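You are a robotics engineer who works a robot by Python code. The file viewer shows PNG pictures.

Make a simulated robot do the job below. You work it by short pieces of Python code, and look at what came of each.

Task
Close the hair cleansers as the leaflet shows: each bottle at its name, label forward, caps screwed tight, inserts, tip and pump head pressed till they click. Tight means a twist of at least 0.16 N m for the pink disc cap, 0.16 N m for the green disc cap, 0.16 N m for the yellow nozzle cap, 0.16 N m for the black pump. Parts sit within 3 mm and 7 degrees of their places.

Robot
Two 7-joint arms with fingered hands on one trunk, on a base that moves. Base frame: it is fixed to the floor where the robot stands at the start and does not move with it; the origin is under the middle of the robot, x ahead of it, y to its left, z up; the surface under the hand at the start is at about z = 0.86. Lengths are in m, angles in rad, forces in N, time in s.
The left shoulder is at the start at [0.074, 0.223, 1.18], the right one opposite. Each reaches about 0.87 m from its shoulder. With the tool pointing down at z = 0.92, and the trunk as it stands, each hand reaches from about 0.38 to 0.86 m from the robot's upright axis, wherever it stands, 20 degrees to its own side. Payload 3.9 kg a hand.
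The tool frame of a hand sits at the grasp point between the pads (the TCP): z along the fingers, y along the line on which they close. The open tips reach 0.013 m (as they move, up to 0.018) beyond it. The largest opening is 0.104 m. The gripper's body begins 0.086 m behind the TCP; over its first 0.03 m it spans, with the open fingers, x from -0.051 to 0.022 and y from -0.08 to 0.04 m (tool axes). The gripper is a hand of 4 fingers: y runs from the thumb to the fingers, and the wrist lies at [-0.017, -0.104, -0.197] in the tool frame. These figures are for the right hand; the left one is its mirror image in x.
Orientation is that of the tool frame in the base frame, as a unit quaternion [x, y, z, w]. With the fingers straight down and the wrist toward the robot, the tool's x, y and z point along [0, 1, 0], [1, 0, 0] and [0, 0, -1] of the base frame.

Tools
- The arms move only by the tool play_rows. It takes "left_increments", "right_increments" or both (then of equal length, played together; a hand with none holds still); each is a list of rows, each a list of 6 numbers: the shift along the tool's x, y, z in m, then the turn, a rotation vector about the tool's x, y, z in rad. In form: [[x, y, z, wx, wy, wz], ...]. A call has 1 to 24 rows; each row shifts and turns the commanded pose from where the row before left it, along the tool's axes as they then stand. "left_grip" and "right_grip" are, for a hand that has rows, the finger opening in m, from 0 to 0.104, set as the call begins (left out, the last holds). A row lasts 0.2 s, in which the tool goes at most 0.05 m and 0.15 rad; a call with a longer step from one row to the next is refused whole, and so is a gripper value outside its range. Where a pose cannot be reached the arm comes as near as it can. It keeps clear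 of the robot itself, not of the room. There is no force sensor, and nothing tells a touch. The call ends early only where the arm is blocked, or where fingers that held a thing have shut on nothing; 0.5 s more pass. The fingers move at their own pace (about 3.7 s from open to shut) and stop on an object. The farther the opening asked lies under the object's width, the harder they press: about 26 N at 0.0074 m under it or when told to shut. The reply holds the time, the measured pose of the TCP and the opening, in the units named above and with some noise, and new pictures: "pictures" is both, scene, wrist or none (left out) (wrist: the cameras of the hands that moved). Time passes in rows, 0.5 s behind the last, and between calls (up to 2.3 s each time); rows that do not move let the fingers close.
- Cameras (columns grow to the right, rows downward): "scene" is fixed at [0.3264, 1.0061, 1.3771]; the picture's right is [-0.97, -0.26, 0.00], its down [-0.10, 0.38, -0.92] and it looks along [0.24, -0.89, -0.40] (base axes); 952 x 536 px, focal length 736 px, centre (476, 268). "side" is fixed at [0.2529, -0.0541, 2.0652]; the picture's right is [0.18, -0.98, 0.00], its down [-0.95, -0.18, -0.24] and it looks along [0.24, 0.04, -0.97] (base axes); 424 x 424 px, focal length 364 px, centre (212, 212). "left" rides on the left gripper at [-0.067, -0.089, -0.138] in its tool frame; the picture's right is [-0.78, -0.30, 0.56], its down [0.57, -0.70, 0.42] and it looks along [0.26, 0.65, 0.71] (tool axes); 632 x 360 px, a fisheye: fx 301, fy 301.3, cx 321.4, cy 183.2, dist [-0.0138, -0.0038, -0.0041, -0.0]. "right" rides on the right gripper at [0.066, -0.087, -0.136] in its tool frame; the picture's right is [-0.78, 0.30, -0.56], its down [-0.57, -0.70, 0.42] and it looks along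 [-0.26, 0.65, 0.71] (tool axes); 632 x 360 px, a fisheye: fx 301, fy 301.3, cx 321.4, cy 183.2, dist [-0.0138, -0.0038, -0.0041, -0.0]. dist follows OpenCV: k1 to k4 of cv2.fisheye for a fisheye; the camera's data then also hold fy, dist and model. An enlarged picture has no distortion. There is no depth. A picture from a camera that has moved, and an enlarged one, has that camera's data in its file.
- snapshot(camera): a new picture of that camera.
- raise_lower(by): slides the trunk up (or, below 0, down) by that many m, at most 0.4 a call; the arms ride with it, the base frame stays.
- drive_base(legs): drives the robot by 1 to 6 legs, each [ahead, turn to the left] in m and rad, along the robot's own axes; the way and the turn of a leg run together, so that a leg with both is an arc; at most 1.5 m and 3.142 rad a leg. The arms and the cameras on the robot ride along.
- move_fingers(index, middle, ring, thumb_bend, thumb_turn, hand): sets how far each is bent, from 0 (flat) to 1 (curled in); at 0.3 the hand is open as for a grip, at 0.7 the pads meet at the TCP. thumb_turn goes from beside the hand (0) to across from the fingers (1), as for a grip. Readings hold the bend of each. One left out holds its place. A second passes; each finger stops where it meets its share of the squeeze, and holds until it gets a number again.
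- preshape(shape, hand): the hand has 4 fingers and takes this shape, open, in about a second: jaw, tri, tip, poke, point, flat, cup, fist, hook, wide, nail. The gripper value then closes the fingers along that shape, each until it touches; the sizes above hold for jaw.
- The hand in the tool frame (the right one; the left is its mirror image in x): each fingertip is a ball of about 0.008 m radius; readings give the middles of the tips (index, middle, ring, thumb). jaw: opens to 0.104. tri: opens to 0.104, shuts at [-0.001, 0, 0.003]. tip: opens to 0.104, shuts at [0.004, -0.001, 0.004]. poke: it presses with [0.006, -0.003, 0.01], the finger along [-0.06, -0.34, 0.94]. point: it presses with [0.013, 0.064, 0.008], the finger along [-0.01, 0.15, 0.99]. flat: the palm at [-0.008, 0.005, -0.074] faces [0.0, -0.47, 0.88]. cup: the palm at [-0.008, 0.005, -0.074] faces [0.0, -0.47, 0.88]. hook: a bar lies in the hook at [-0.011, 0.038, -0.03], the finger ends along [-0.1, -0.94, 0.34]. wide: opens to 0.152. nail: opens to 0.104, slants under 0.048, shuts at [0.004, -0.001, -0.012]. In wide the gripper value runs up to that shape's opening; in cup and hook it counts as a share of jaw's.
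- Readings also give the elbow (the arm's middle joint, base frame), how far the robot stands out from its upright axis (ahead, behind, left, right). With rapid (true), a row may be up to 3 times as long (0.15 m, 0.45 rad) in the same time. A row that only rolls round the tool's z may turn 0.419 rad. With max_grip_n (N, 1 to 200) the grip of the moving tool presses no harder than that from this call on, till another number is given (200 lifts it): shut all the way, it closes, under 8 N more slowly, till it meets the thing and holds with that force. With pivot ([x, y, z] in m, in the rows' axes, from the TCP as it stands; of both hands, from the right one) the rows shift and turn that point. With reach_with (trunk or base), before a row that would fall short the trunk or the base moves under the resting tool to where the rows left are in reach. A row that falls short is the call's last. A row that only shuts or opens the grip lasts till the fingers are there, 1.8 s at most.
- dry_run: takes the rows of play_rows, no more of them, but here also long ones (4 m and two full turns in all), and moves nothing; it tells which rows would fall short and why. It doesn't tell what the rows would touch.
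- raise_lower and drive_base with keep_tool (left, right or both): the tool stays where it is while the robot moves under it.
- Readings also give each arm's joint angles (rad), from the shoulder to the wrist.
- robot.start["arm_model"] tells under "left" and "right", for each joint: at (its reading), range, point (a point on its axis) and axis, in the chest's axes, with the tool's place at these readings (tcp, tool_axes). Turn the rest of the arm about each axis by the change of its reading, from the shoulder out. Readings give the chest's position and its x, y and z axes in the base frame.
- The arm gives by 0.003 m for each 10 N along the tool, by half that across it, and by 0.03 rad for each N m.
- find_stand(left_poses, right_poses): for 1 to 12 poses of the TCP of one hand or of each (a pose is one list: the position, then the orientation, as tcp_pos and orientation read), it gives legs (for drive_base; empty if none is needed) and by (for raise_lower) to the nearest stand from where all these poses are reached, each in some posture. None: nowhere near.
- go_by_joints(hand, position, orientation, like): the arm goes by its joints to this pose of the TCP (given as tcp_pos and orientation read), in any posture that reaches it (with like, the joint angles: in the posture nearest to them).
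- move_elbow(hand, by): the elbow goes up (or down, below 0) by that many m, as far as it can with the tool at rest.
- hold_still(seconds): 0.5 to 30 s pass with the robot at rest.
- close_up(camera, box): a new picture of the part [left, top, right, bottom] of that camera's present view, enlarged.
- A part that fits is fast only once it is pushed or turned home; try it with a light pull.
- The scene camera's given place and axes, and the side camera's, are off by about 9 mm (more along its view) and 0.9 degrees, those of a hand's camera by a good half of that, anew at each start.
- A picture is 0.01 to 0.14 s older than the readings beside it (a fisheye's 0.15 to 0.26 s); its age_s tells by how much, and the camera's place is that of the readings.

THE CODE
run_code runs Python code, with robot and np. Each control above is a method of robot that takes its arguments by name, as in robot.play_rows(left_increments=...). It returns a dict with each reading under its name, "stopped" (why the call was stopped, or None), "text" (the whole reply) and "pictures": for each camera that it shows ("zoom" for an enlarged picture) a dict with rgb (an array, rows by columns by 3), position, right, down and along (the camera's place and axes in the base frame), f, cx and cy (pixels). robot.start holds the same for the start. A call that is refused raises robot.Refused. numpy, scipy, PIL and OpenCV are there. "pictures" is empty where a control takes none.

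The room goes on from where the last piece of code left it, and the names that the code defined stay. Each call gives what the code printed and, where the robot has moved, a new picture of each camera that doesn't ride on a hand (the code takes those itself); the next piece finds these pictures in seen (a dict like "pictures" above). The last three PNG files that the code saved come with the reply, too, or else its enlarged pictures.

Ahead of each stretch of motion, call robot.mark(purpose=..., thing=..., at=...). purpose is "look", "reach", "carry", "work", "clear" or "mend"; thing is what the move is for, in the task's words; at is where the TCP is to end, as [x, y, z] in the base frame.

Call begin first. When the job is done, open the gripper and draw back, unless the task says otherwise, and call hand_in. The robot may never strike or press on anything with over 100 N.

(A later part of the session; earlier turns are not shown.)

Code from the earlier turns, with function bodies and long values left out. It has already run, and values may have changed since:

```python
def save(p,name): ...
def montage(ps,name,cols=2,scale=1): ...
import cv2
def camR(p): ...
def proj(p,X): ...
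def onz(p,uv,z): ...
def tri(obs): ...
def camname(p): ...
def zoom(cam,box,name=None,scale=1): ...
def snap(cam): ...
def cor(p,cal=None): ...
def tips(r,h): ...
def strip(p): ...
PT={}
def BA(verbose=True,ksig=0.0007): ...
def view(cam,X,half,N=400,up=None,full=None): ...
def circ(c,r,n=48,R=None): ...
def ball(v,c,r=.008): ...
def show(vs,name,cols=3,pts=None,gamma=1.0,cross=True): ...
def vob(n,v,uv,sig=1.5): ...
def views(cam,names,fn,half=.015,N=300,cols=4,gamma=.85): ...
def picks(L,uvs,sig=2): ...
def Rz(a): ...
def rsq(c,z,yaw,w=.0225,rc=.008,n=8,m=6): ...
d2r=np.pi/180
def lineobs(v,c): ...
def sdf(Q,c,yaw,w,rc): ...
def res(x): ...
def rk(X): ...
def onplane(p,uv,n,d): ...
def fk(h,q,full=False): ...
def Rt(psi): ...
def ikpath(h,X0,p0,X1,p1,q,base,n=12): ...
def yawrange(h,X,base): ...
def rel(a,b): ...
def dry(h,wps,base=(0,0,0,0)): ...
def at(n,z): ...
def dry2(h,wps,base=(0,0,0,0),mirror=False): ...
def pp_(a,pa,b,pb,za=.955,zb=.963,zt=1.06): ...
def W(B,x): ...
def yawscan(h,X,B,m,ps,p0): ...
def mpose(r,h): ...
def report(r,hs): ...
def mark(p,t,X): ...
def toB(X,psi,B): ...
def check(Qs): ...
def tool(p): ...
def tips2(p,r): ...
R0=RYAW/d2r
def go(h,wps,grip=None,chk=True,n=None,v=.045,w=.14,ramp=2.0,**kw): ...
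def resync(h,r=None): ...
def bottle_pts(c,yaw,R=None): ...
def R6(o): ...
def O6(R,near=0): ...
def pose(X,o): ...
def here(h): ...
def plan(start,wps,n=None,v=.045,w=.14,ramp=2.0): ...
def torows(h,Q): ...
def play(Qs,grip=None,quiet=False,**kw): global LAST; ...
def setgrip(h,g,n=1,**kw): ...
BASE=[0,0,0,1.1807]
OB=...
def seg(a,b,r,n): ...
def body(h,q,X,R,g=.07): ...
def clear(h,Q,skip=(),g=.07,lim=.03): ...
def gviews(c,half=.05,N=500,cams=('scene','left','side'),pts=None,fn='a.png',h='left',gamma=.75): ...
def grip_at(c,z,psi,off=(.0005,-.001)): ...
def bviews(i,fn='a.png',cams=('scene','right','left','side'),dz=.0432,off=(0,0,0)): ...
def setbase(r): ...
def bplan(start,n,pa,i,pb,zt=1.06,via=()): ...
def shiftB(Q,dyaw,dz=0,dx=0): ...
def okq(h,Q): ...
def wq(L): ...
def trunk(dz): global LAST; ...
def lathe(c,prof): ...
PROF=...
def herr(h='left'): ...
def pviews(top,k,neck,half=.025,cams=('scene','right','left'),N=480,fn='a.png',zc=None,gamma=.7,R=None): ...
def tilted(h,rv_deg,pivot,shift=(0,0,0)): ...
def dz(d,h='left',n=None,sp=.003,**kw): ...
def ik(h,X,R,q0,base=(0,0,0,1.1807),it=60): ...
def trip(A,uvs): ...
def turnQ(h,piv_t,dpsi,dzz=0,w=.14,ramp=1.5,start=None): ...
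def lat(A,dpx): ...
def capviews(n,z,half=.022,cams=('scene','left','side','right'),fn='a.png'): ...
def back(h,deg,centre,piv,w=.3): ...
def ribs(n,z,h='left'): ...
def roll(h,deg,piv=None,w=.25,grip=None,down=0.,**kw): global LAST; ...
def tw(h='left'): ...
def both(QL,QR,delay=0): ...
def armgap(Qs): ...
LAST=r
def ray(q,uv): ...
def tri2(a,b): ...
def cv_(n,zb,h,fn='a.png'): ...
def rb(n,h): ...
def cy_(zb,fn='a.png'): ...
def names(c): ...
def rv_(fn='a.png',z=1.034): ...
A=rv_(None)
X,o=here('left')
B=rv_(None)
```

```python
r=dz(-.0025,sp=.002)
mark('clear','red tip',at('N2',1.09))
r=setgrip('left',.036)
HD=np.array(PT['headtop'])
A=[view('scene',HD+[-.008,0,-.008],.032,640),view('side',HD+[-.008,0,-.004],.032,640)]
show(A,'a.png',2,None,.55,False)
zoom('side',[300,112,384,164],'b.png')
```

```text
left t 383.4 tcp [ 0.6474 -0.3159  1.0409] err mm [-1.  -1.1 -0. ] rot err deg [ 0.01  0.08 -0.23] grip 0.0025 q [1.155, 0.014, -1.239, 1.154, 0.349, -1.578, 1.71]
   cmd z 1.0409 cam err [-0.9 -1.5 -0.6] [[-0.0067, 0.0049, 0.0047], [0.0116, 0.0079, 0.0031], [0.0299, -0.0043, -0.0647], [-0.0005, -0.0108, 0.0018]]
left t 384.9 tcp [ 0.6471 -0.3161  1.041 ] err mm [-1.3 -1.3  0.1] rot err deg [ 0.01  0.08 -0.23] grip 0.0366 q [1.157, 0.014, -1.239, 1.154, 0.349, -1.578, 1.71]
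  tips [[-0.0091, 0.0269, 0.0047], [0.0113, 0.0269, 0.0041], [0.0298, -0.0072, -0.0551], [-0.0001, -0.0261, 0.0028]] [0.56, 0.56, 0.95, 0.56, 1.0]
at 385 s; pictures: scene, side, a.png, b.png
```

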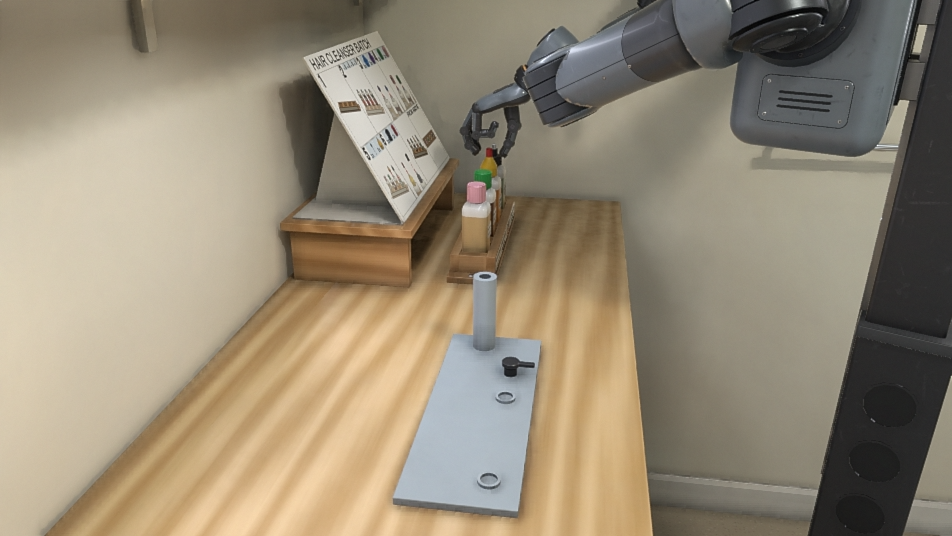

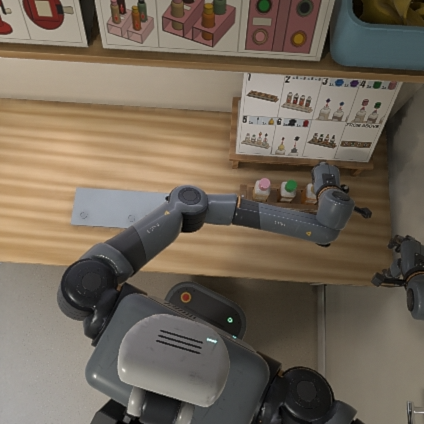

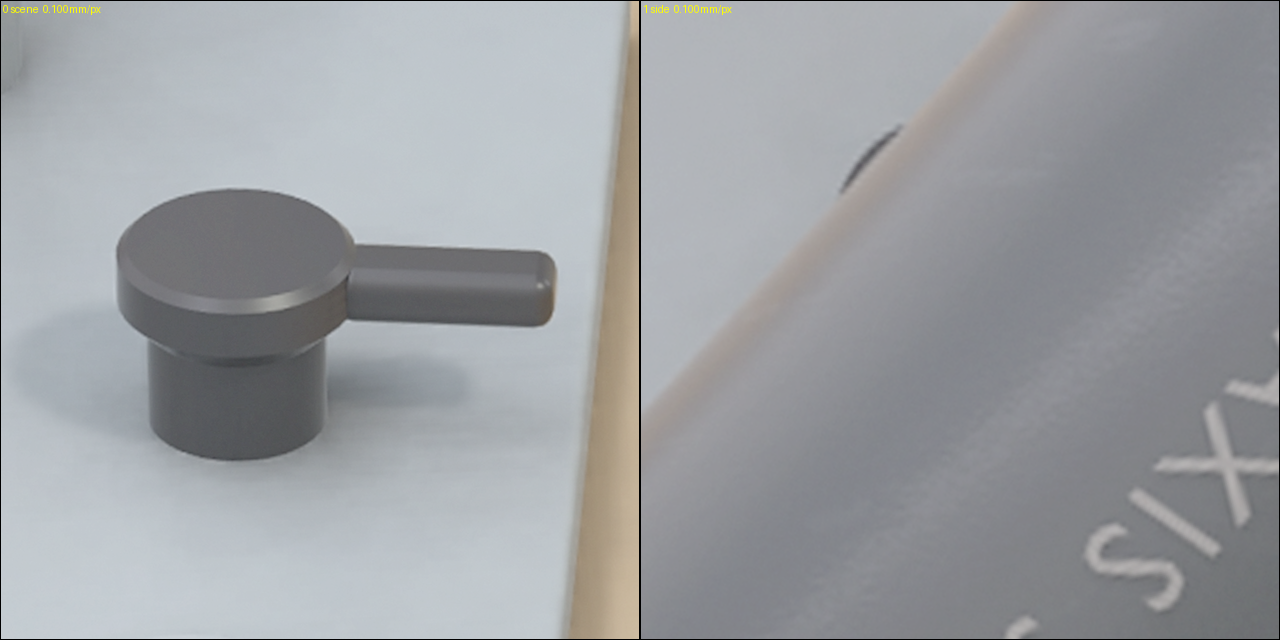

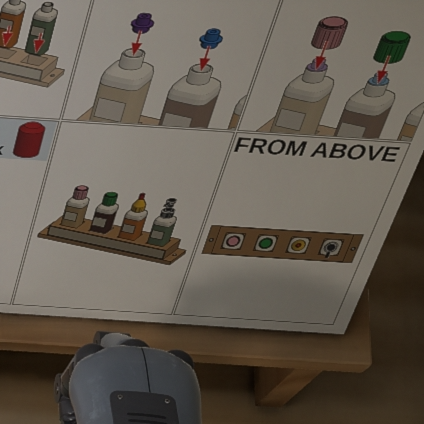

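```python
p1=onz(A[0],(360,282.5),.8872);p2=onz(A[0],(540,288.5),.8872);az=np.degrees(np.arctan2(*(p2-p1)[1::-1]))%360;print(p1,p2,az,onz(A[0],(236.5,245),.8914))
ST=np.array(PT['stem']);OB['N2']=(at('N2',1.046),.008)
X,o=here('left')
for ps in (-84,-70,-55):
    oH=[ps,0,-2]
    Hh=grip_at(HD,.91,ps,(.0015,-.0005))
    Q=plan(here('left'),[(X+[0,0,.04],o,.015,.015),(np.array([.60,-.05,1.08]),[ps*.5,0,-2],.06),(np.array([.50,.185,1.03]),oH,.04),(np.r_[Hh[:2],.95],oH,.02),(Hh,oH,0,.012)])
    print(ps,len(Q),okq('left',Q),clear('left',np.r_[Q,[np.r_[Hh[:2],.888,oH]]],skip=('head',),g=.036))
```

```text
[0.4748 0.1906 0.8872] [0.4569 0.1884 0.8872] 187.2810083081922 [0.4869 0.1927 0.8914]
-84 21 ok {'N2': (0.006, 'thumb', 1), 'pump': (0.013, 'palm', 21), 'table': (0.011, 'thumb', 21)}
-70 21 ok {'N2': (0.006, 'thumb', 1), 'pump': (0.015, 'palm', 21), 'table': (0.011, 'thumb', 21)}
-55 21 row 13, 14, 15 (row 13: the arm would meet the robot's body; short by 0.011 {'N2': (0.006, 'thumb', 1), 'pump': (0.018, 'palm', 21), 'table': (0.011, 'thumb', 21)}
at 385 s; pictures: scene, side
```

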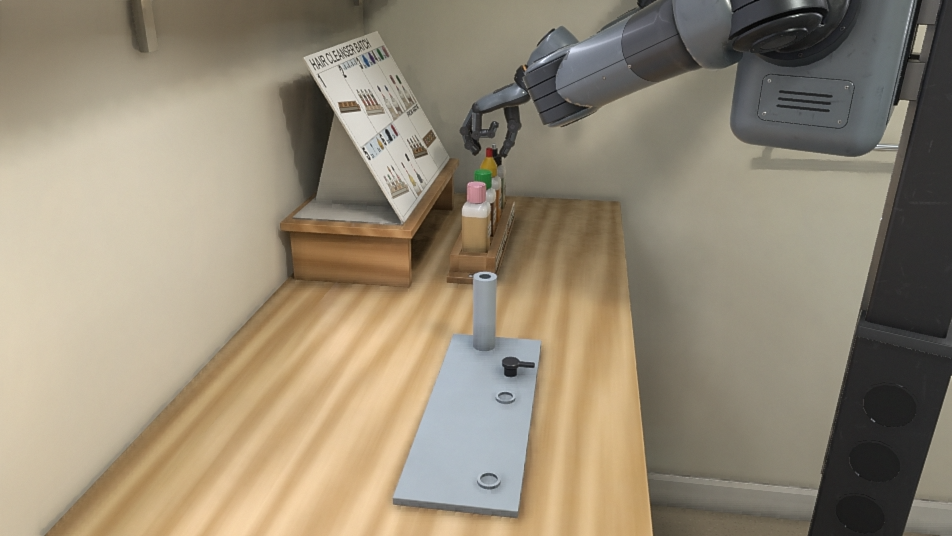

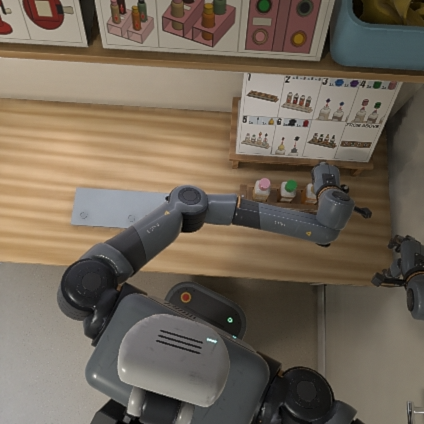

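```python
for ps in (-90,-80,-70):
    oH=[ps,0,-2]
    Hh=grip_at(HD,.91,ps,(.0015,-.0005));Hp=grip_at(ST,1.06,ps,(.0015,-.0005))
    Q=plan(here('left'),[(X+[0,0,.042],o,.012,.015),(np.array([.60,-.05,1.08]),[ps*.7,0,-2],.06),(np.array([.50,.185,1.03]),oH,.04),(np.r_[Hh[:2],.95],oH,.02),(Hh,oH,0,.012)])
    Q2=plan((np.r_[Hh[:2],.892],oH),[(np.r_[Hh[:2],1.02],oH,.04),(np.array([.58,-.05,1.09]),oH,.06),(np.r_[Hp[:2],1.095],oH,.02),(np.r_[Hp[:2],1.032],oH)])
    print(ps,len(Q),okq('left',Q),okq('left',np.r_[Q,Q2]),clear('left',np.r_[Q,Q2],skip=('head','N3'),g=.036))
    q=np.array(LAST['left_joint angles']);L=[]
    for x in np.r_[Q,Q2]:
        q,e=ik('left',x[:3],R6(x[3:]),q,BASE);L.append(q)
    print(np.array(L)[[3,6,9,12,15,len(Q)-1,len(Q)+5,len(Q)+10,-1]].round(2))
```

```text
-90 23 ok ok {'N2': (0.006, 'thumb', 0), 'pump': (0.013, 'palm', 23), 'table': (0.024, 'thumb', 23)}
[[ 1.15  0.13 -1.19  1.36  0.36 -1.64  1.63]
 [ 0.95  0.57 -1.15  1.9   0.41 -1.43  1.3 ]
 [ 0.81  1.   -1.05  2.2   0.66 -1.08  0.87]
 [ 0.67  1.51 -0.98  2.4   1.16 -0.66  0.24]
 [ 0.61  1.94 -1.02  2.45  2.06 -0.47 -0.82]
 [ 0.48  1.76 -1.27  2.2   2.24 -0.4  -1.43]
 [ 0.69  1.86 -1.06  2.45  2.03 -0.55 -0.84]
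 [ 1.05  1.14 -1.13  2.12  1.51 -0.82 -0.16]
 [ 1.42 -0.11 -1.12  0.5   1.62 -0.86 -0.6 ]]
-80 23 ok ok {'N2': (0.006, 'thumb', 1), 'pump': (0.013, 'palm', 23), 'table': (0.024, 'thumb', 23)}
[[ 1.18  0.06 -1.19  1.25  0.37 -1.64  1.67]
 [ 0.96  0.55 -1.15  1.88  0.4  -1.48  1.35]
 [ 0.78  1.01 -1.04  2.23  0.63 -1.12  0.93]
 [ 0.6   1.58 -0.98  2.45  1.01 -0.63  0.42]
 [ 0.34  2.04 -0.82  2.5   2.06 -0.32 -0.74]
 [ 0.31  1.79 -1.14  2.26  2.1  -0.25 -1.19]
 [ 0.39  1.91 -0.81  2.51  1.81 -0.41 -0.52]
 [ 0.86  1.09 -0.97  2.17  1.24 -0.92  0.1 ]
 [ 1.32  0.   -1.14  0.79  1.31 -0.81 -0.17]]
-70 22 ok ok {'N2': (0.006, 'thumb', 1), 'pump': (0.015, 'palm', 22), 'table': (0.024, 'thumb', 22)}
[[ 1.17  0.08 -1.19  1.28  0.37 -1.65  1.66]
 [ 0.93  0.6  -1.14  1.95  0.4  -1.48  1.34]
 [ 0.71  1.13 -1.    2.31  0.65 -1.07  0.91]
 [ 0.27  1.68 -0.74  2.51  0.91 -0.56  0.51]
 [-0.15  2.24 -0.75  2.49  0.83  0.19  0.37]
 [-0.01  1.78 -1.08  2.23  0.45  0.07  0.4 ]
 [-0.46  2.19 -0.23  2.47  0.65  0.03  0.71]
 [-1.15  2.57  0.92  2.18  1.14 -0.23  0.75]
 [-1.15  2.57  1.03  2.18  0.82 -0.19  1.13]]
at 385 s; pictures: scene, side
```

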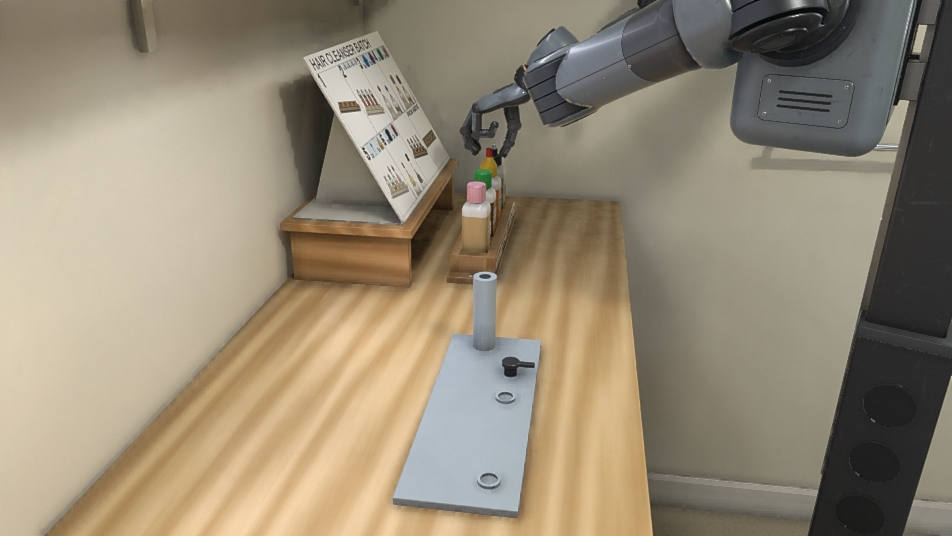

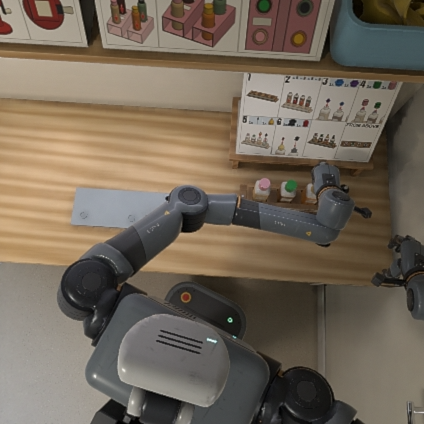

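```python
ps=-86;oH=[ps,0,-2];offH=(.0015,-.0005);HD=np.array([.4868,.1926,.8914])
Hh=grip_at(HD,.912,ps,offH)+[-.002,.003,0]
Q=plan(here('left'),[(X+[0,0,.042],o,.012,.015),(np.array([.595,-.05,1.08]),[-68,0,-2],.06),(np.array([.485,.205,1.03]),oH,.04),(np.r_[Hh[:2]+[-.003,.008],.95],oH,.02),(Hh,oH,0,.012)])
print(len(Q),clear('left',Q,skip=('head',),g=.036));assert check({'left':Q})
mark('reach','pump head',grip_at(HD,.892,ps,offH))
r=play({'left':Q},{'left':.036});print(herr('left'),r['left_elbow'])
A=gviews(HD,.04,480,cams=('scene','left','side'),pts=lathe(HD,PROF['head']))
B=[view(c,[.52,.15,.965],.07,480) for c in('scene','left','side')];show(B,'b.png',3,None,.7,False)
```

```text
24 {'N2': (0.006, 'thumb', 0), 'pump': (0.018, 'palm', 23)}
left t 390.1 tcp [0.4821 0.1935 0.912 ] err mm [-1.2 -1.5  0. ] rot err deg [ 0.04  0.18 -0.1 ] grip 0.0371 q [0.464, 1.791, -1.264, 2.234, 2.246, -0.344, -1.389]
[-0.0008 -0.0003  0.0018] [0.3368, 0.4485, 1.387]
at 390 s; pictures: scene, side, a.png, b.png
```

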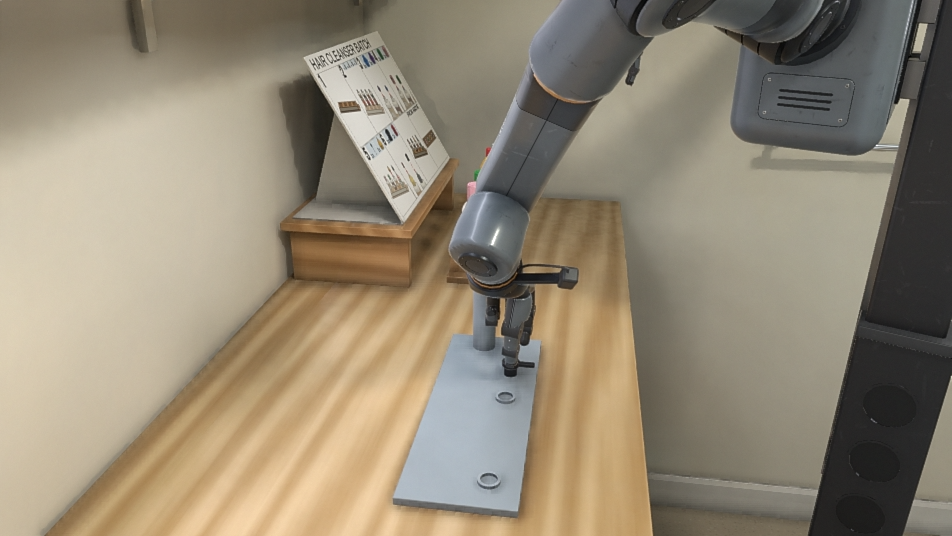

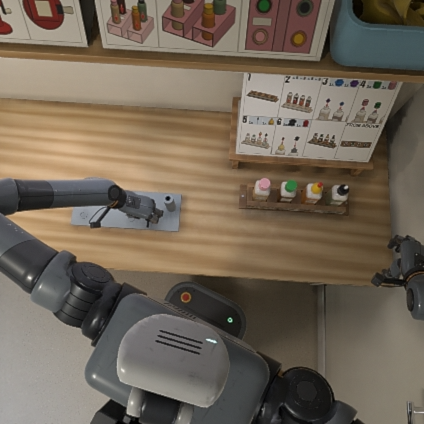

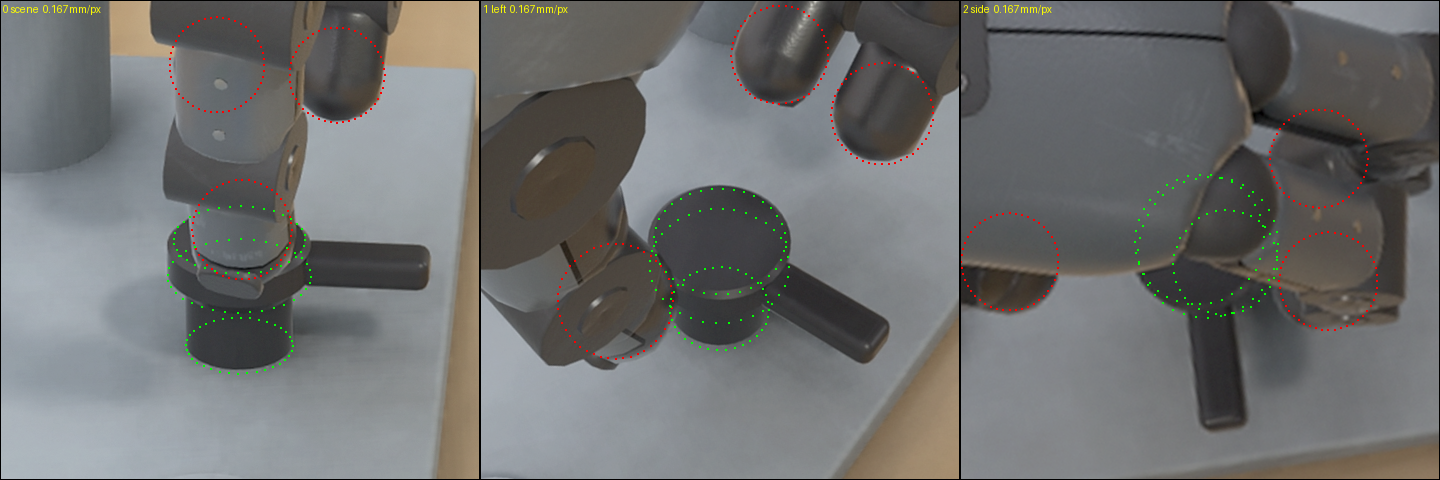

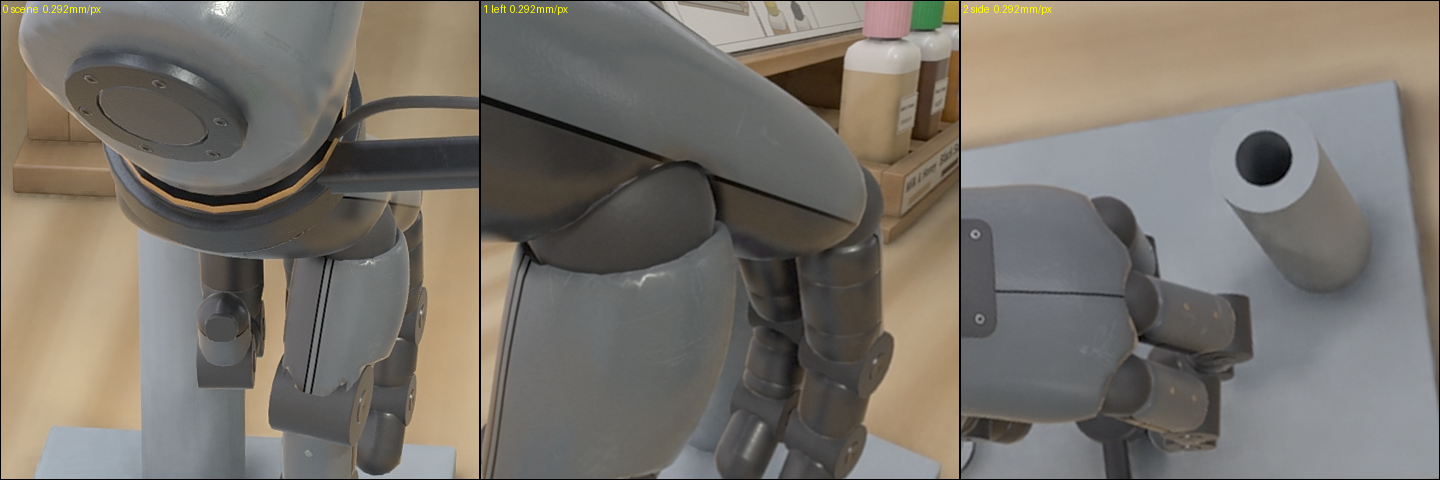

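```python
G=grip_at(HD,.8912,ps,offH)+[.0008,.0003,0]
r=go('left',[(G+[0,0,.012],oH,.003,.005),(G,oH,0,.005)],grip=.028);print(herr('left'),r['left_fingertips'])
A=gviews(HD-[0,0,.003],.035,560,cams=('scene','left'),pts=lathe(HD,PROF['head']))
```

```text
left t 392.5 tcp [0.486  0.1923 0.8909] err mm [-0.1  0.  -0.3] rot err deg [ 0.04  0.18 -0.1 ] grip 0.0288 q [0.454, 1.721, -1.281, 2.183, 2.192, -0.325, -1.368]
[-0.0005 -0.0003  0.0009] [[-0.0092, 0.0226, 0.0033], [0.0115, 0.0219, 0.0041], [0.03, -0.0068, -0.0538], [0.0003, -0.0221, 0.0031]]
at 393 s; pictures: scene, side, a.png
```

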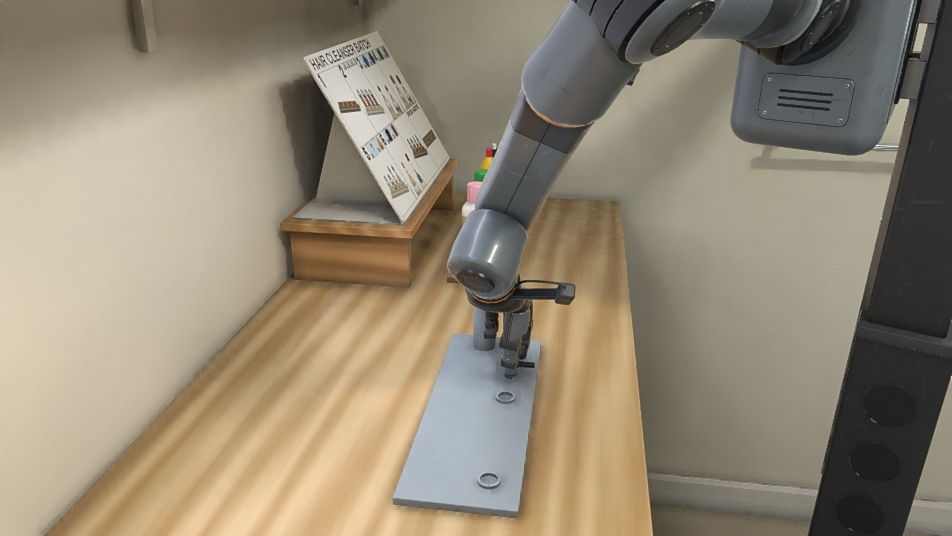

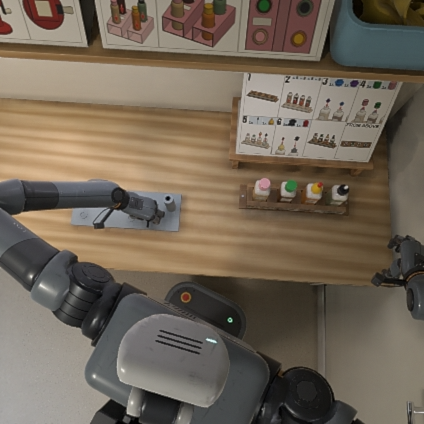

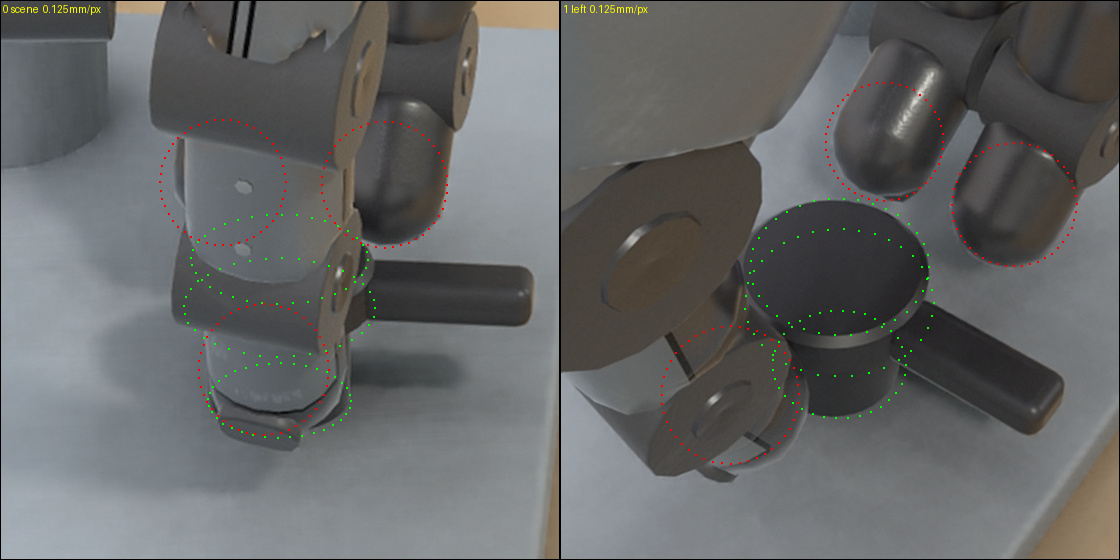

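```python
r=setgrip('left',0,max_grip_n=14)
A=gviews(HD-[0,0,.003],.035,560,cams=('scene','left'),pts=lathe(HD,PROF['head']))
```

```text
left t 394.0 tcp [0.4861 0.1922 0.8909] err mm [-0.  -0.1 -0.3] rot err deg [ 0.05  0.07 -0.1 ] grip 0.017 q [0.454, 1.721, -1.281, 2.183, 2.192, -0.325, -1.368]
  tips [[-0.0083, 0.014, 0.004], [0.0113, 0.0148, 0.0043], [0.03, -0.0065, -0.0581], [0.0001, -0.0192, 0.0025]] [0.66, 0.64, 0.98, 0.62, 1.0]
at 394 s; pictures: scene, side, a.png
```

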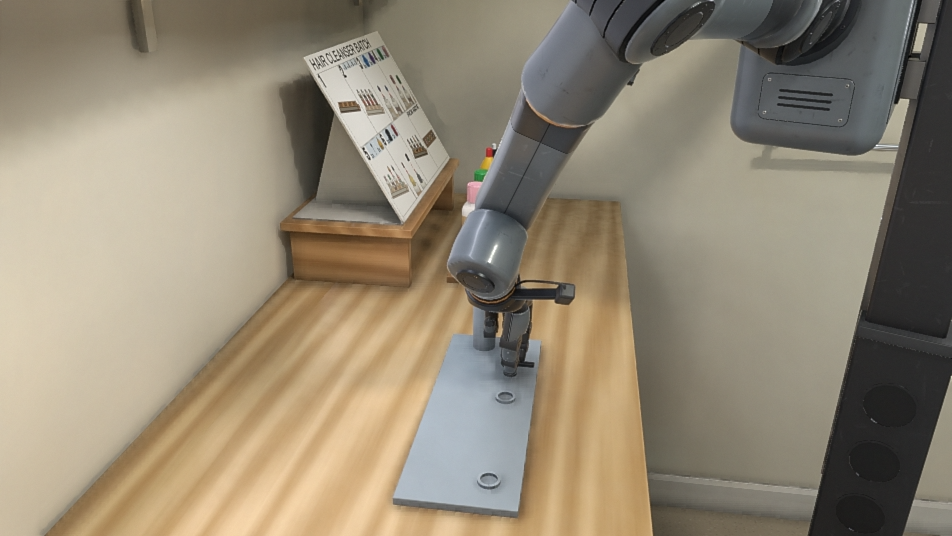

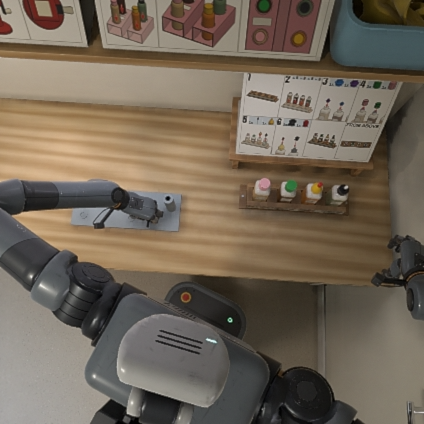

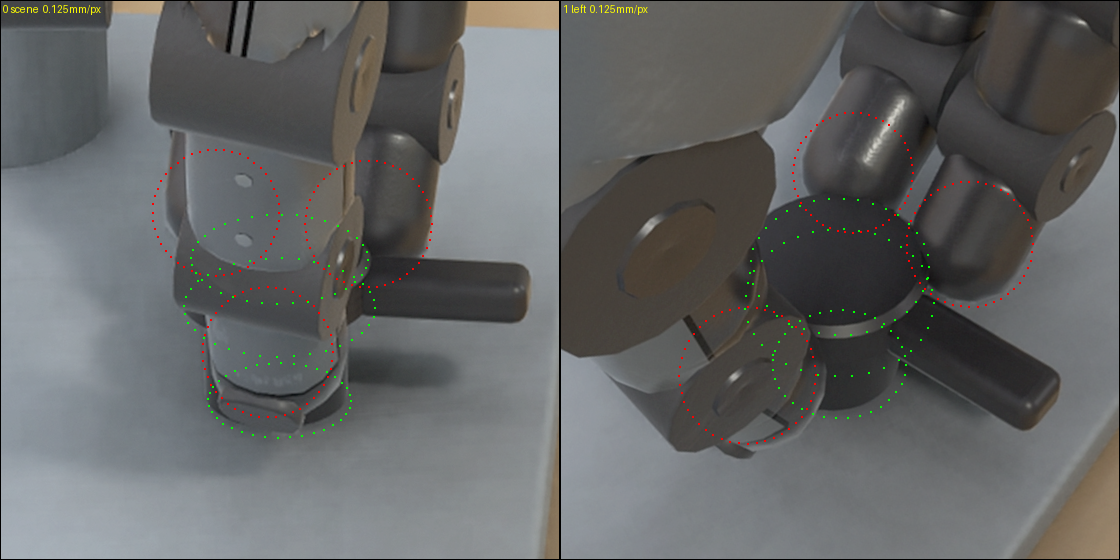

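```python
X,o=here('left');oP=[ps-.5,0,-2]
Hp=grip_at(ST,1.059,ps,(.002,-.0005))+[.001,.0005,0]
Q=plan(here('left'),[(X+[-.001,.003,.035],o,.015,.012),(np.r_[X[:2]+[0,.01],1.03],o,.03),(np.array([.58,-.05,1.095]),oP,.06),(np.r_[Hp[:2],1.1],oP,.02),(Hp,oP,0,.012)])
print(len(Q),clear('left',Q,skip=('head','N3'),g=.017));assert check({'left':Q})
mark('carry','pump head',Hp-[0,0,.015])
r=play({'left':Q});print(herr('left'),r['left_fingertips'])
OB.pop('head',None)
A=[view(c,np.r_[ST[:2],1.04],.036,640) for c in('scene','left','right')]
show(A,'a.png',3,lathe(np.r_[ST[:2],1.0592],PROF['head']),.55,False)
```

```text
24 {'pump': (0.013, 'palm', 0), 'table': (0.017, 'thumb', 0)}
left t 399.3 tcp [ 0.6547 -0.3909  1.0585] err mm [-0.1  0.5 -0.5] rot err deg [-0.18 -0.05  0.28] grip 0.0154 q [1.379, 0.012, -1.101, 0.763, 1.44, -0.881, -0.34]
[-0.0013  0.      0.0003] [[-0.0083, 0.0133, 0.0051], [0.0106, 0.0142, 0.0039], [0.0302, -0.0044, -0.065], [0.0001, -0.0192, 0.0025]]
at 399 s; pictures: scene, side, a.png
```

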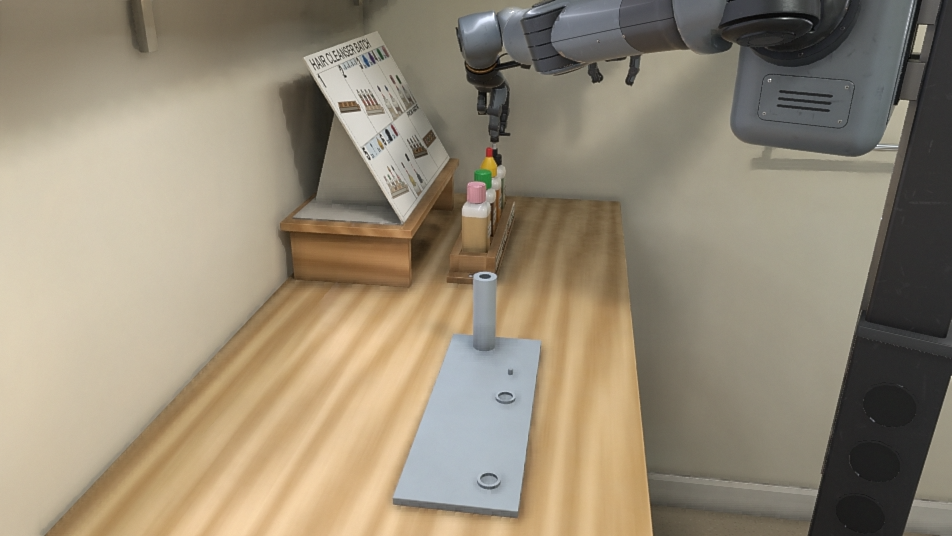

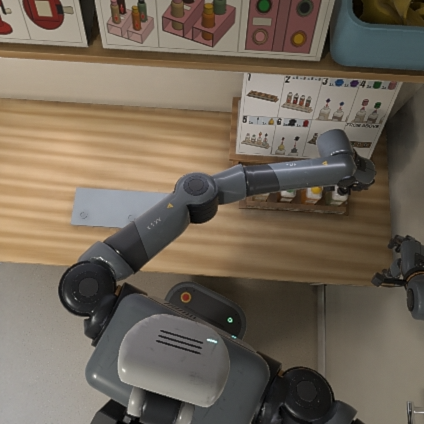

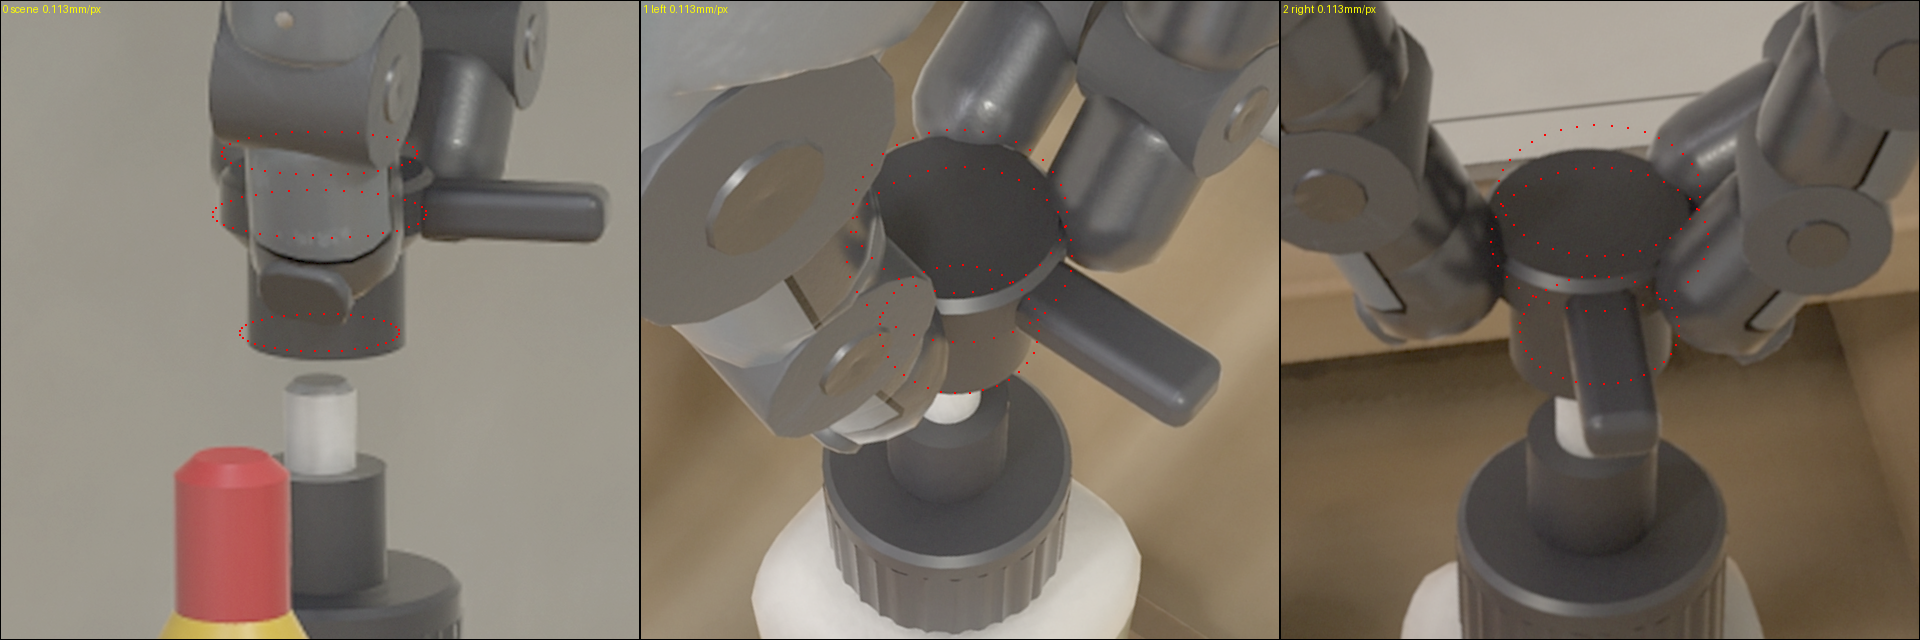

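```python
def azi(v,a,b,z):
    p1=onz(v,a,z);p2=onz(v,b,z);return np.degrees(np.arctan2(*(p2-p1)[1::-1]))%360
print(azi(A[2],(321,305),(342,420),1.055),azi(A[1],(405,292),(557,392),1.0545))
ob=lat(A,[6.5,3,-1.5]);X,o=here('left');X1=X-ob
r=go('left',[(X1-[0,0,.002],o,.001,.002),(X1-[0,0,.0135],o,0,.003)],ramp=1);print(herr('left'),r['left_fingertips'])
def hv_(fn='a.png'):
    A=[view(c,np.r_[ST[:2],1.033],.034,560) for c in('scene','left','right')]
    if fn: show(A,fn,3,None,.55,False)
    return A
A=hv_()
```

```text
183.98411252272373 182.48679414057528
offset mm [-0.77  0.24] res [-0.04  0.06 -0.03]
left t 400.7 tcp [ 0.6544 -0.393   1.0484] err mm [-1.2 -1.3  2.9] rot err deg [-0.06 -0.28  0.29] grip 0.015 q [1.377, -0.023, -1.096, 0.703, 1.447, -0.867, -0.379]
[-0.0014 -0.0018  0.0016] [[-0.0083, 0.0133, 0.0051], [0.0106, 0.0142, 0.0039], [0.0302, -0.0044, -0.065], [-0.0004, -0.0179, 0.0033]]
at 401 s; pictures: scene, side, a.png
```

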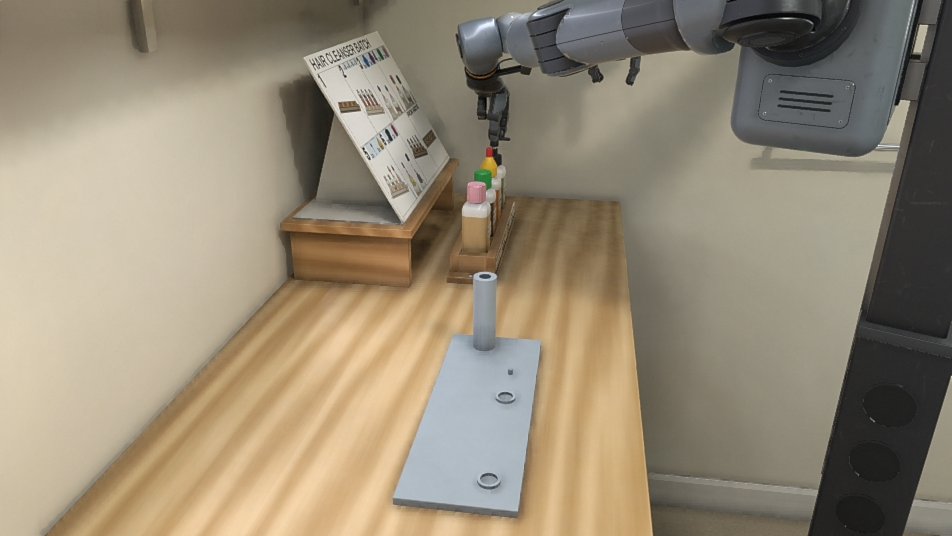

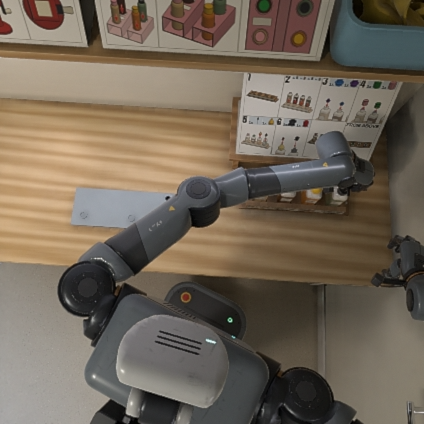

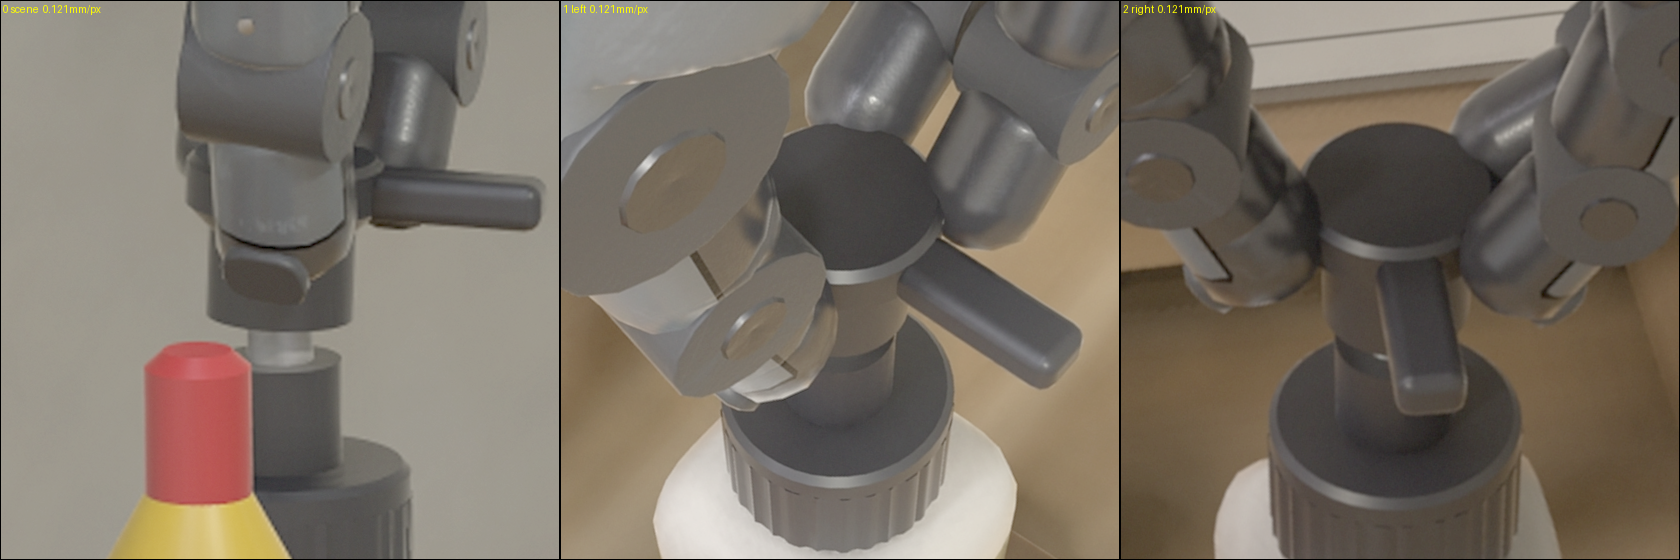

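```python
def ortho(cam,c,half,yaw=R0,N=600):
    v=view(cam,c,half*1.45,900)
    yw=yaw*d2r if abs(yaw)>1 else yaw
    ex=np.array([np.cos(yw),np.sin(yw),0]);ey=np.array([-ex[1],ex[0],0])
    u,w=np.meshgrid((np.arange(N)+.5)/N*2-1,(np.arange(N)+.5)/N*2-1)
    P_=np.array(c)-w[...,None]*half*ex-u[...,None]*half*ey
    m=proj(v,P_.reshape(-1,3)).reshape(N,N,2).astype(np.float32)-.5
    im=(255*(cv2.remap(v['rgb'],m[...,0],m[...,1],cv2.INTER_CUBIC)/255.)**.6).astype(np.uint8)
    for k_ in range(0,N,50): im[::4,k_]=(0,255,255);im[k_,::4]=(0,255,255)
    return {'rgb':im}
print(R0)
montage([ortho('right',np.r_[ST[:2]-[.012,0],1.0455],.03),ortho('left',np.r_[ST[:2]-[.012,0],1.0455],.03),ortho('right',[.60,-.33,.9],.12)],'a.png',3)
```

```text
6.5820188656102685
at 401 s; pictures: a.png
```

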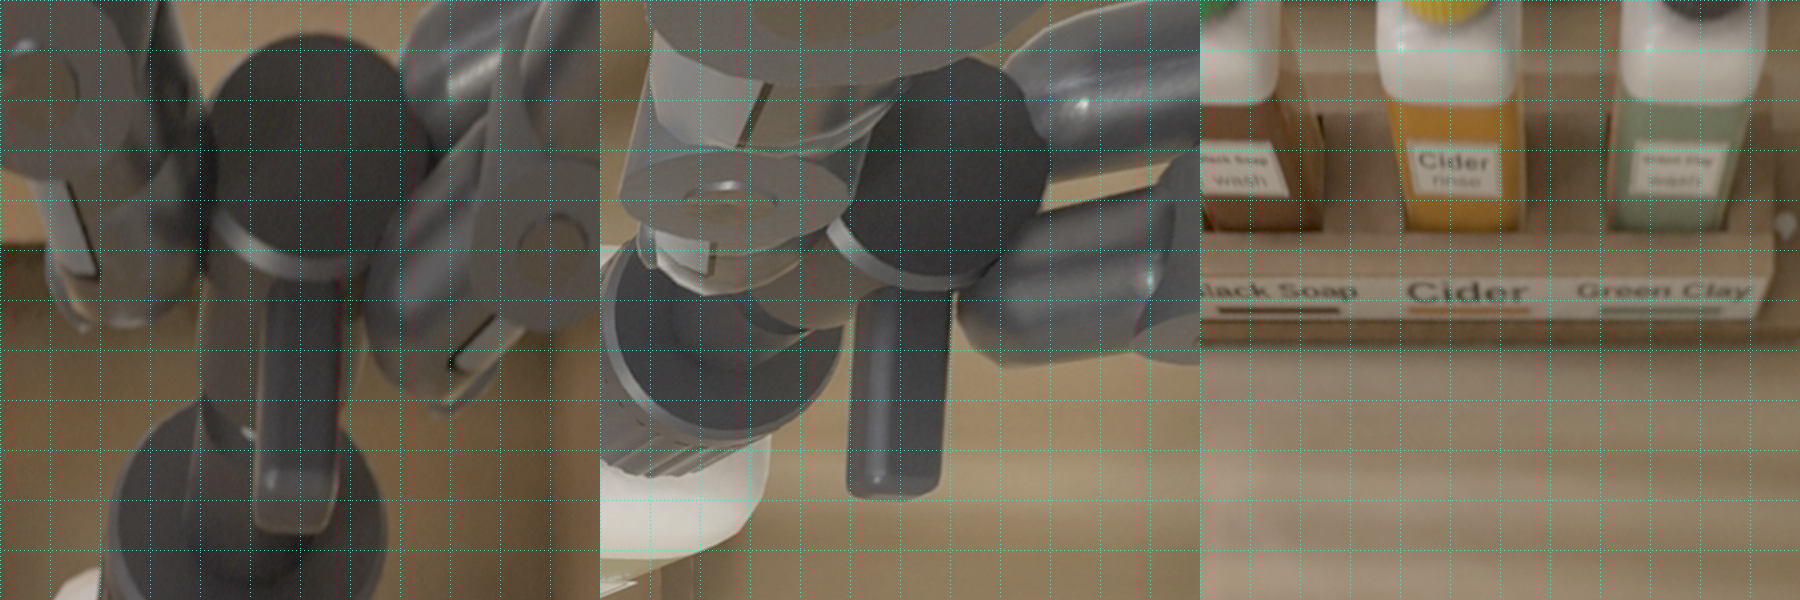

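```python
X,o=here('left');mark('work','pump head',X-[0,0,.006])
r=go('left',[(X+[.0004,.001,-.006],o+[2.2,0,0],0,.002)],ramp=1,chk=False,max_grip_n=20);print(herr('left'),r['left_fingertips'])
A=hv_()
```

```text
left t 402.1 tcp [ 0.6547 -0.3922  1.0439] err mm [-1.3 -1.5  4.4] rot err deg [-0.16 -0.49 -0.19] grip 0.0149 q [1.356, -0.003, -1.119, 0.75, 1.405, -0.845, -0.309]
[-0.0029 -0.0021  0.0036] [[-0.0083, 0.0133, 0.0051], [0.0106, 0.0142, 0.0039], [0.0302, -0.0044, -0.065], [-0.0004, -0.0179, 0.0033]]
at 402 s; pictures: scene, side, a.png
```

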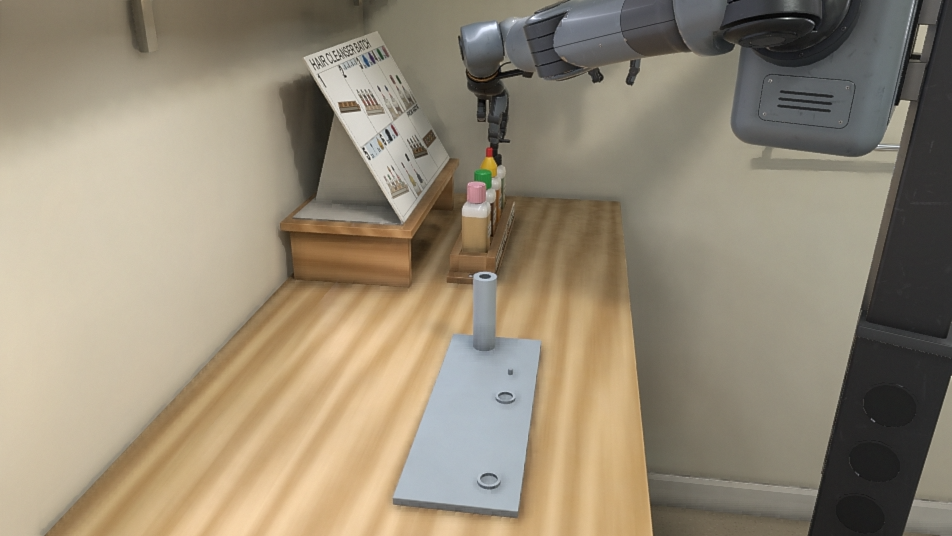

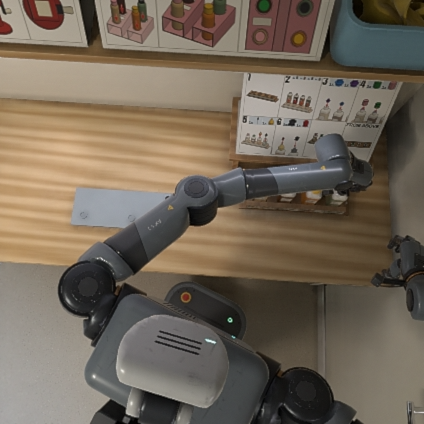

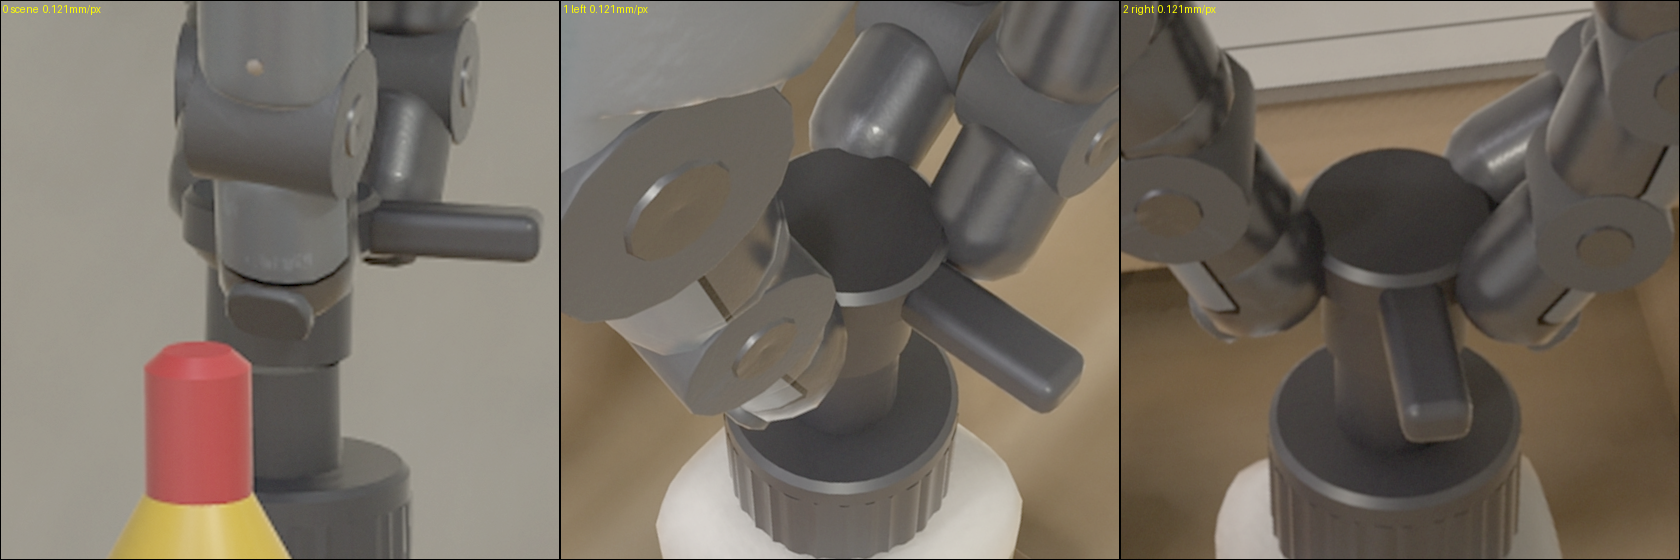

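```python
r=dz(-.0052,sp=.002)
A=hv_()
```

```text
left t 403.1 tcp [ 0.6543 -0.3925  1.0417] err mm [-1.7 -1.8  7.4] rot err deg [-0.38 -0.61 -0.19] grip 0.0149 q [1.356, -0.01, -1.115, 0.735, 1.407, -0.838, -0.321]
   cmd z 1.0343 cam err [-2.3 -2.   8.1] [[-0.0083, 0.0133, 0.0051], [0.0106, 0.0142, 0.0039], [0.0302, -0.0044, -0.065], [-0.0001, -0.0171, 0.0017]]
at 403 s; pictures: scene, side, a.png
```

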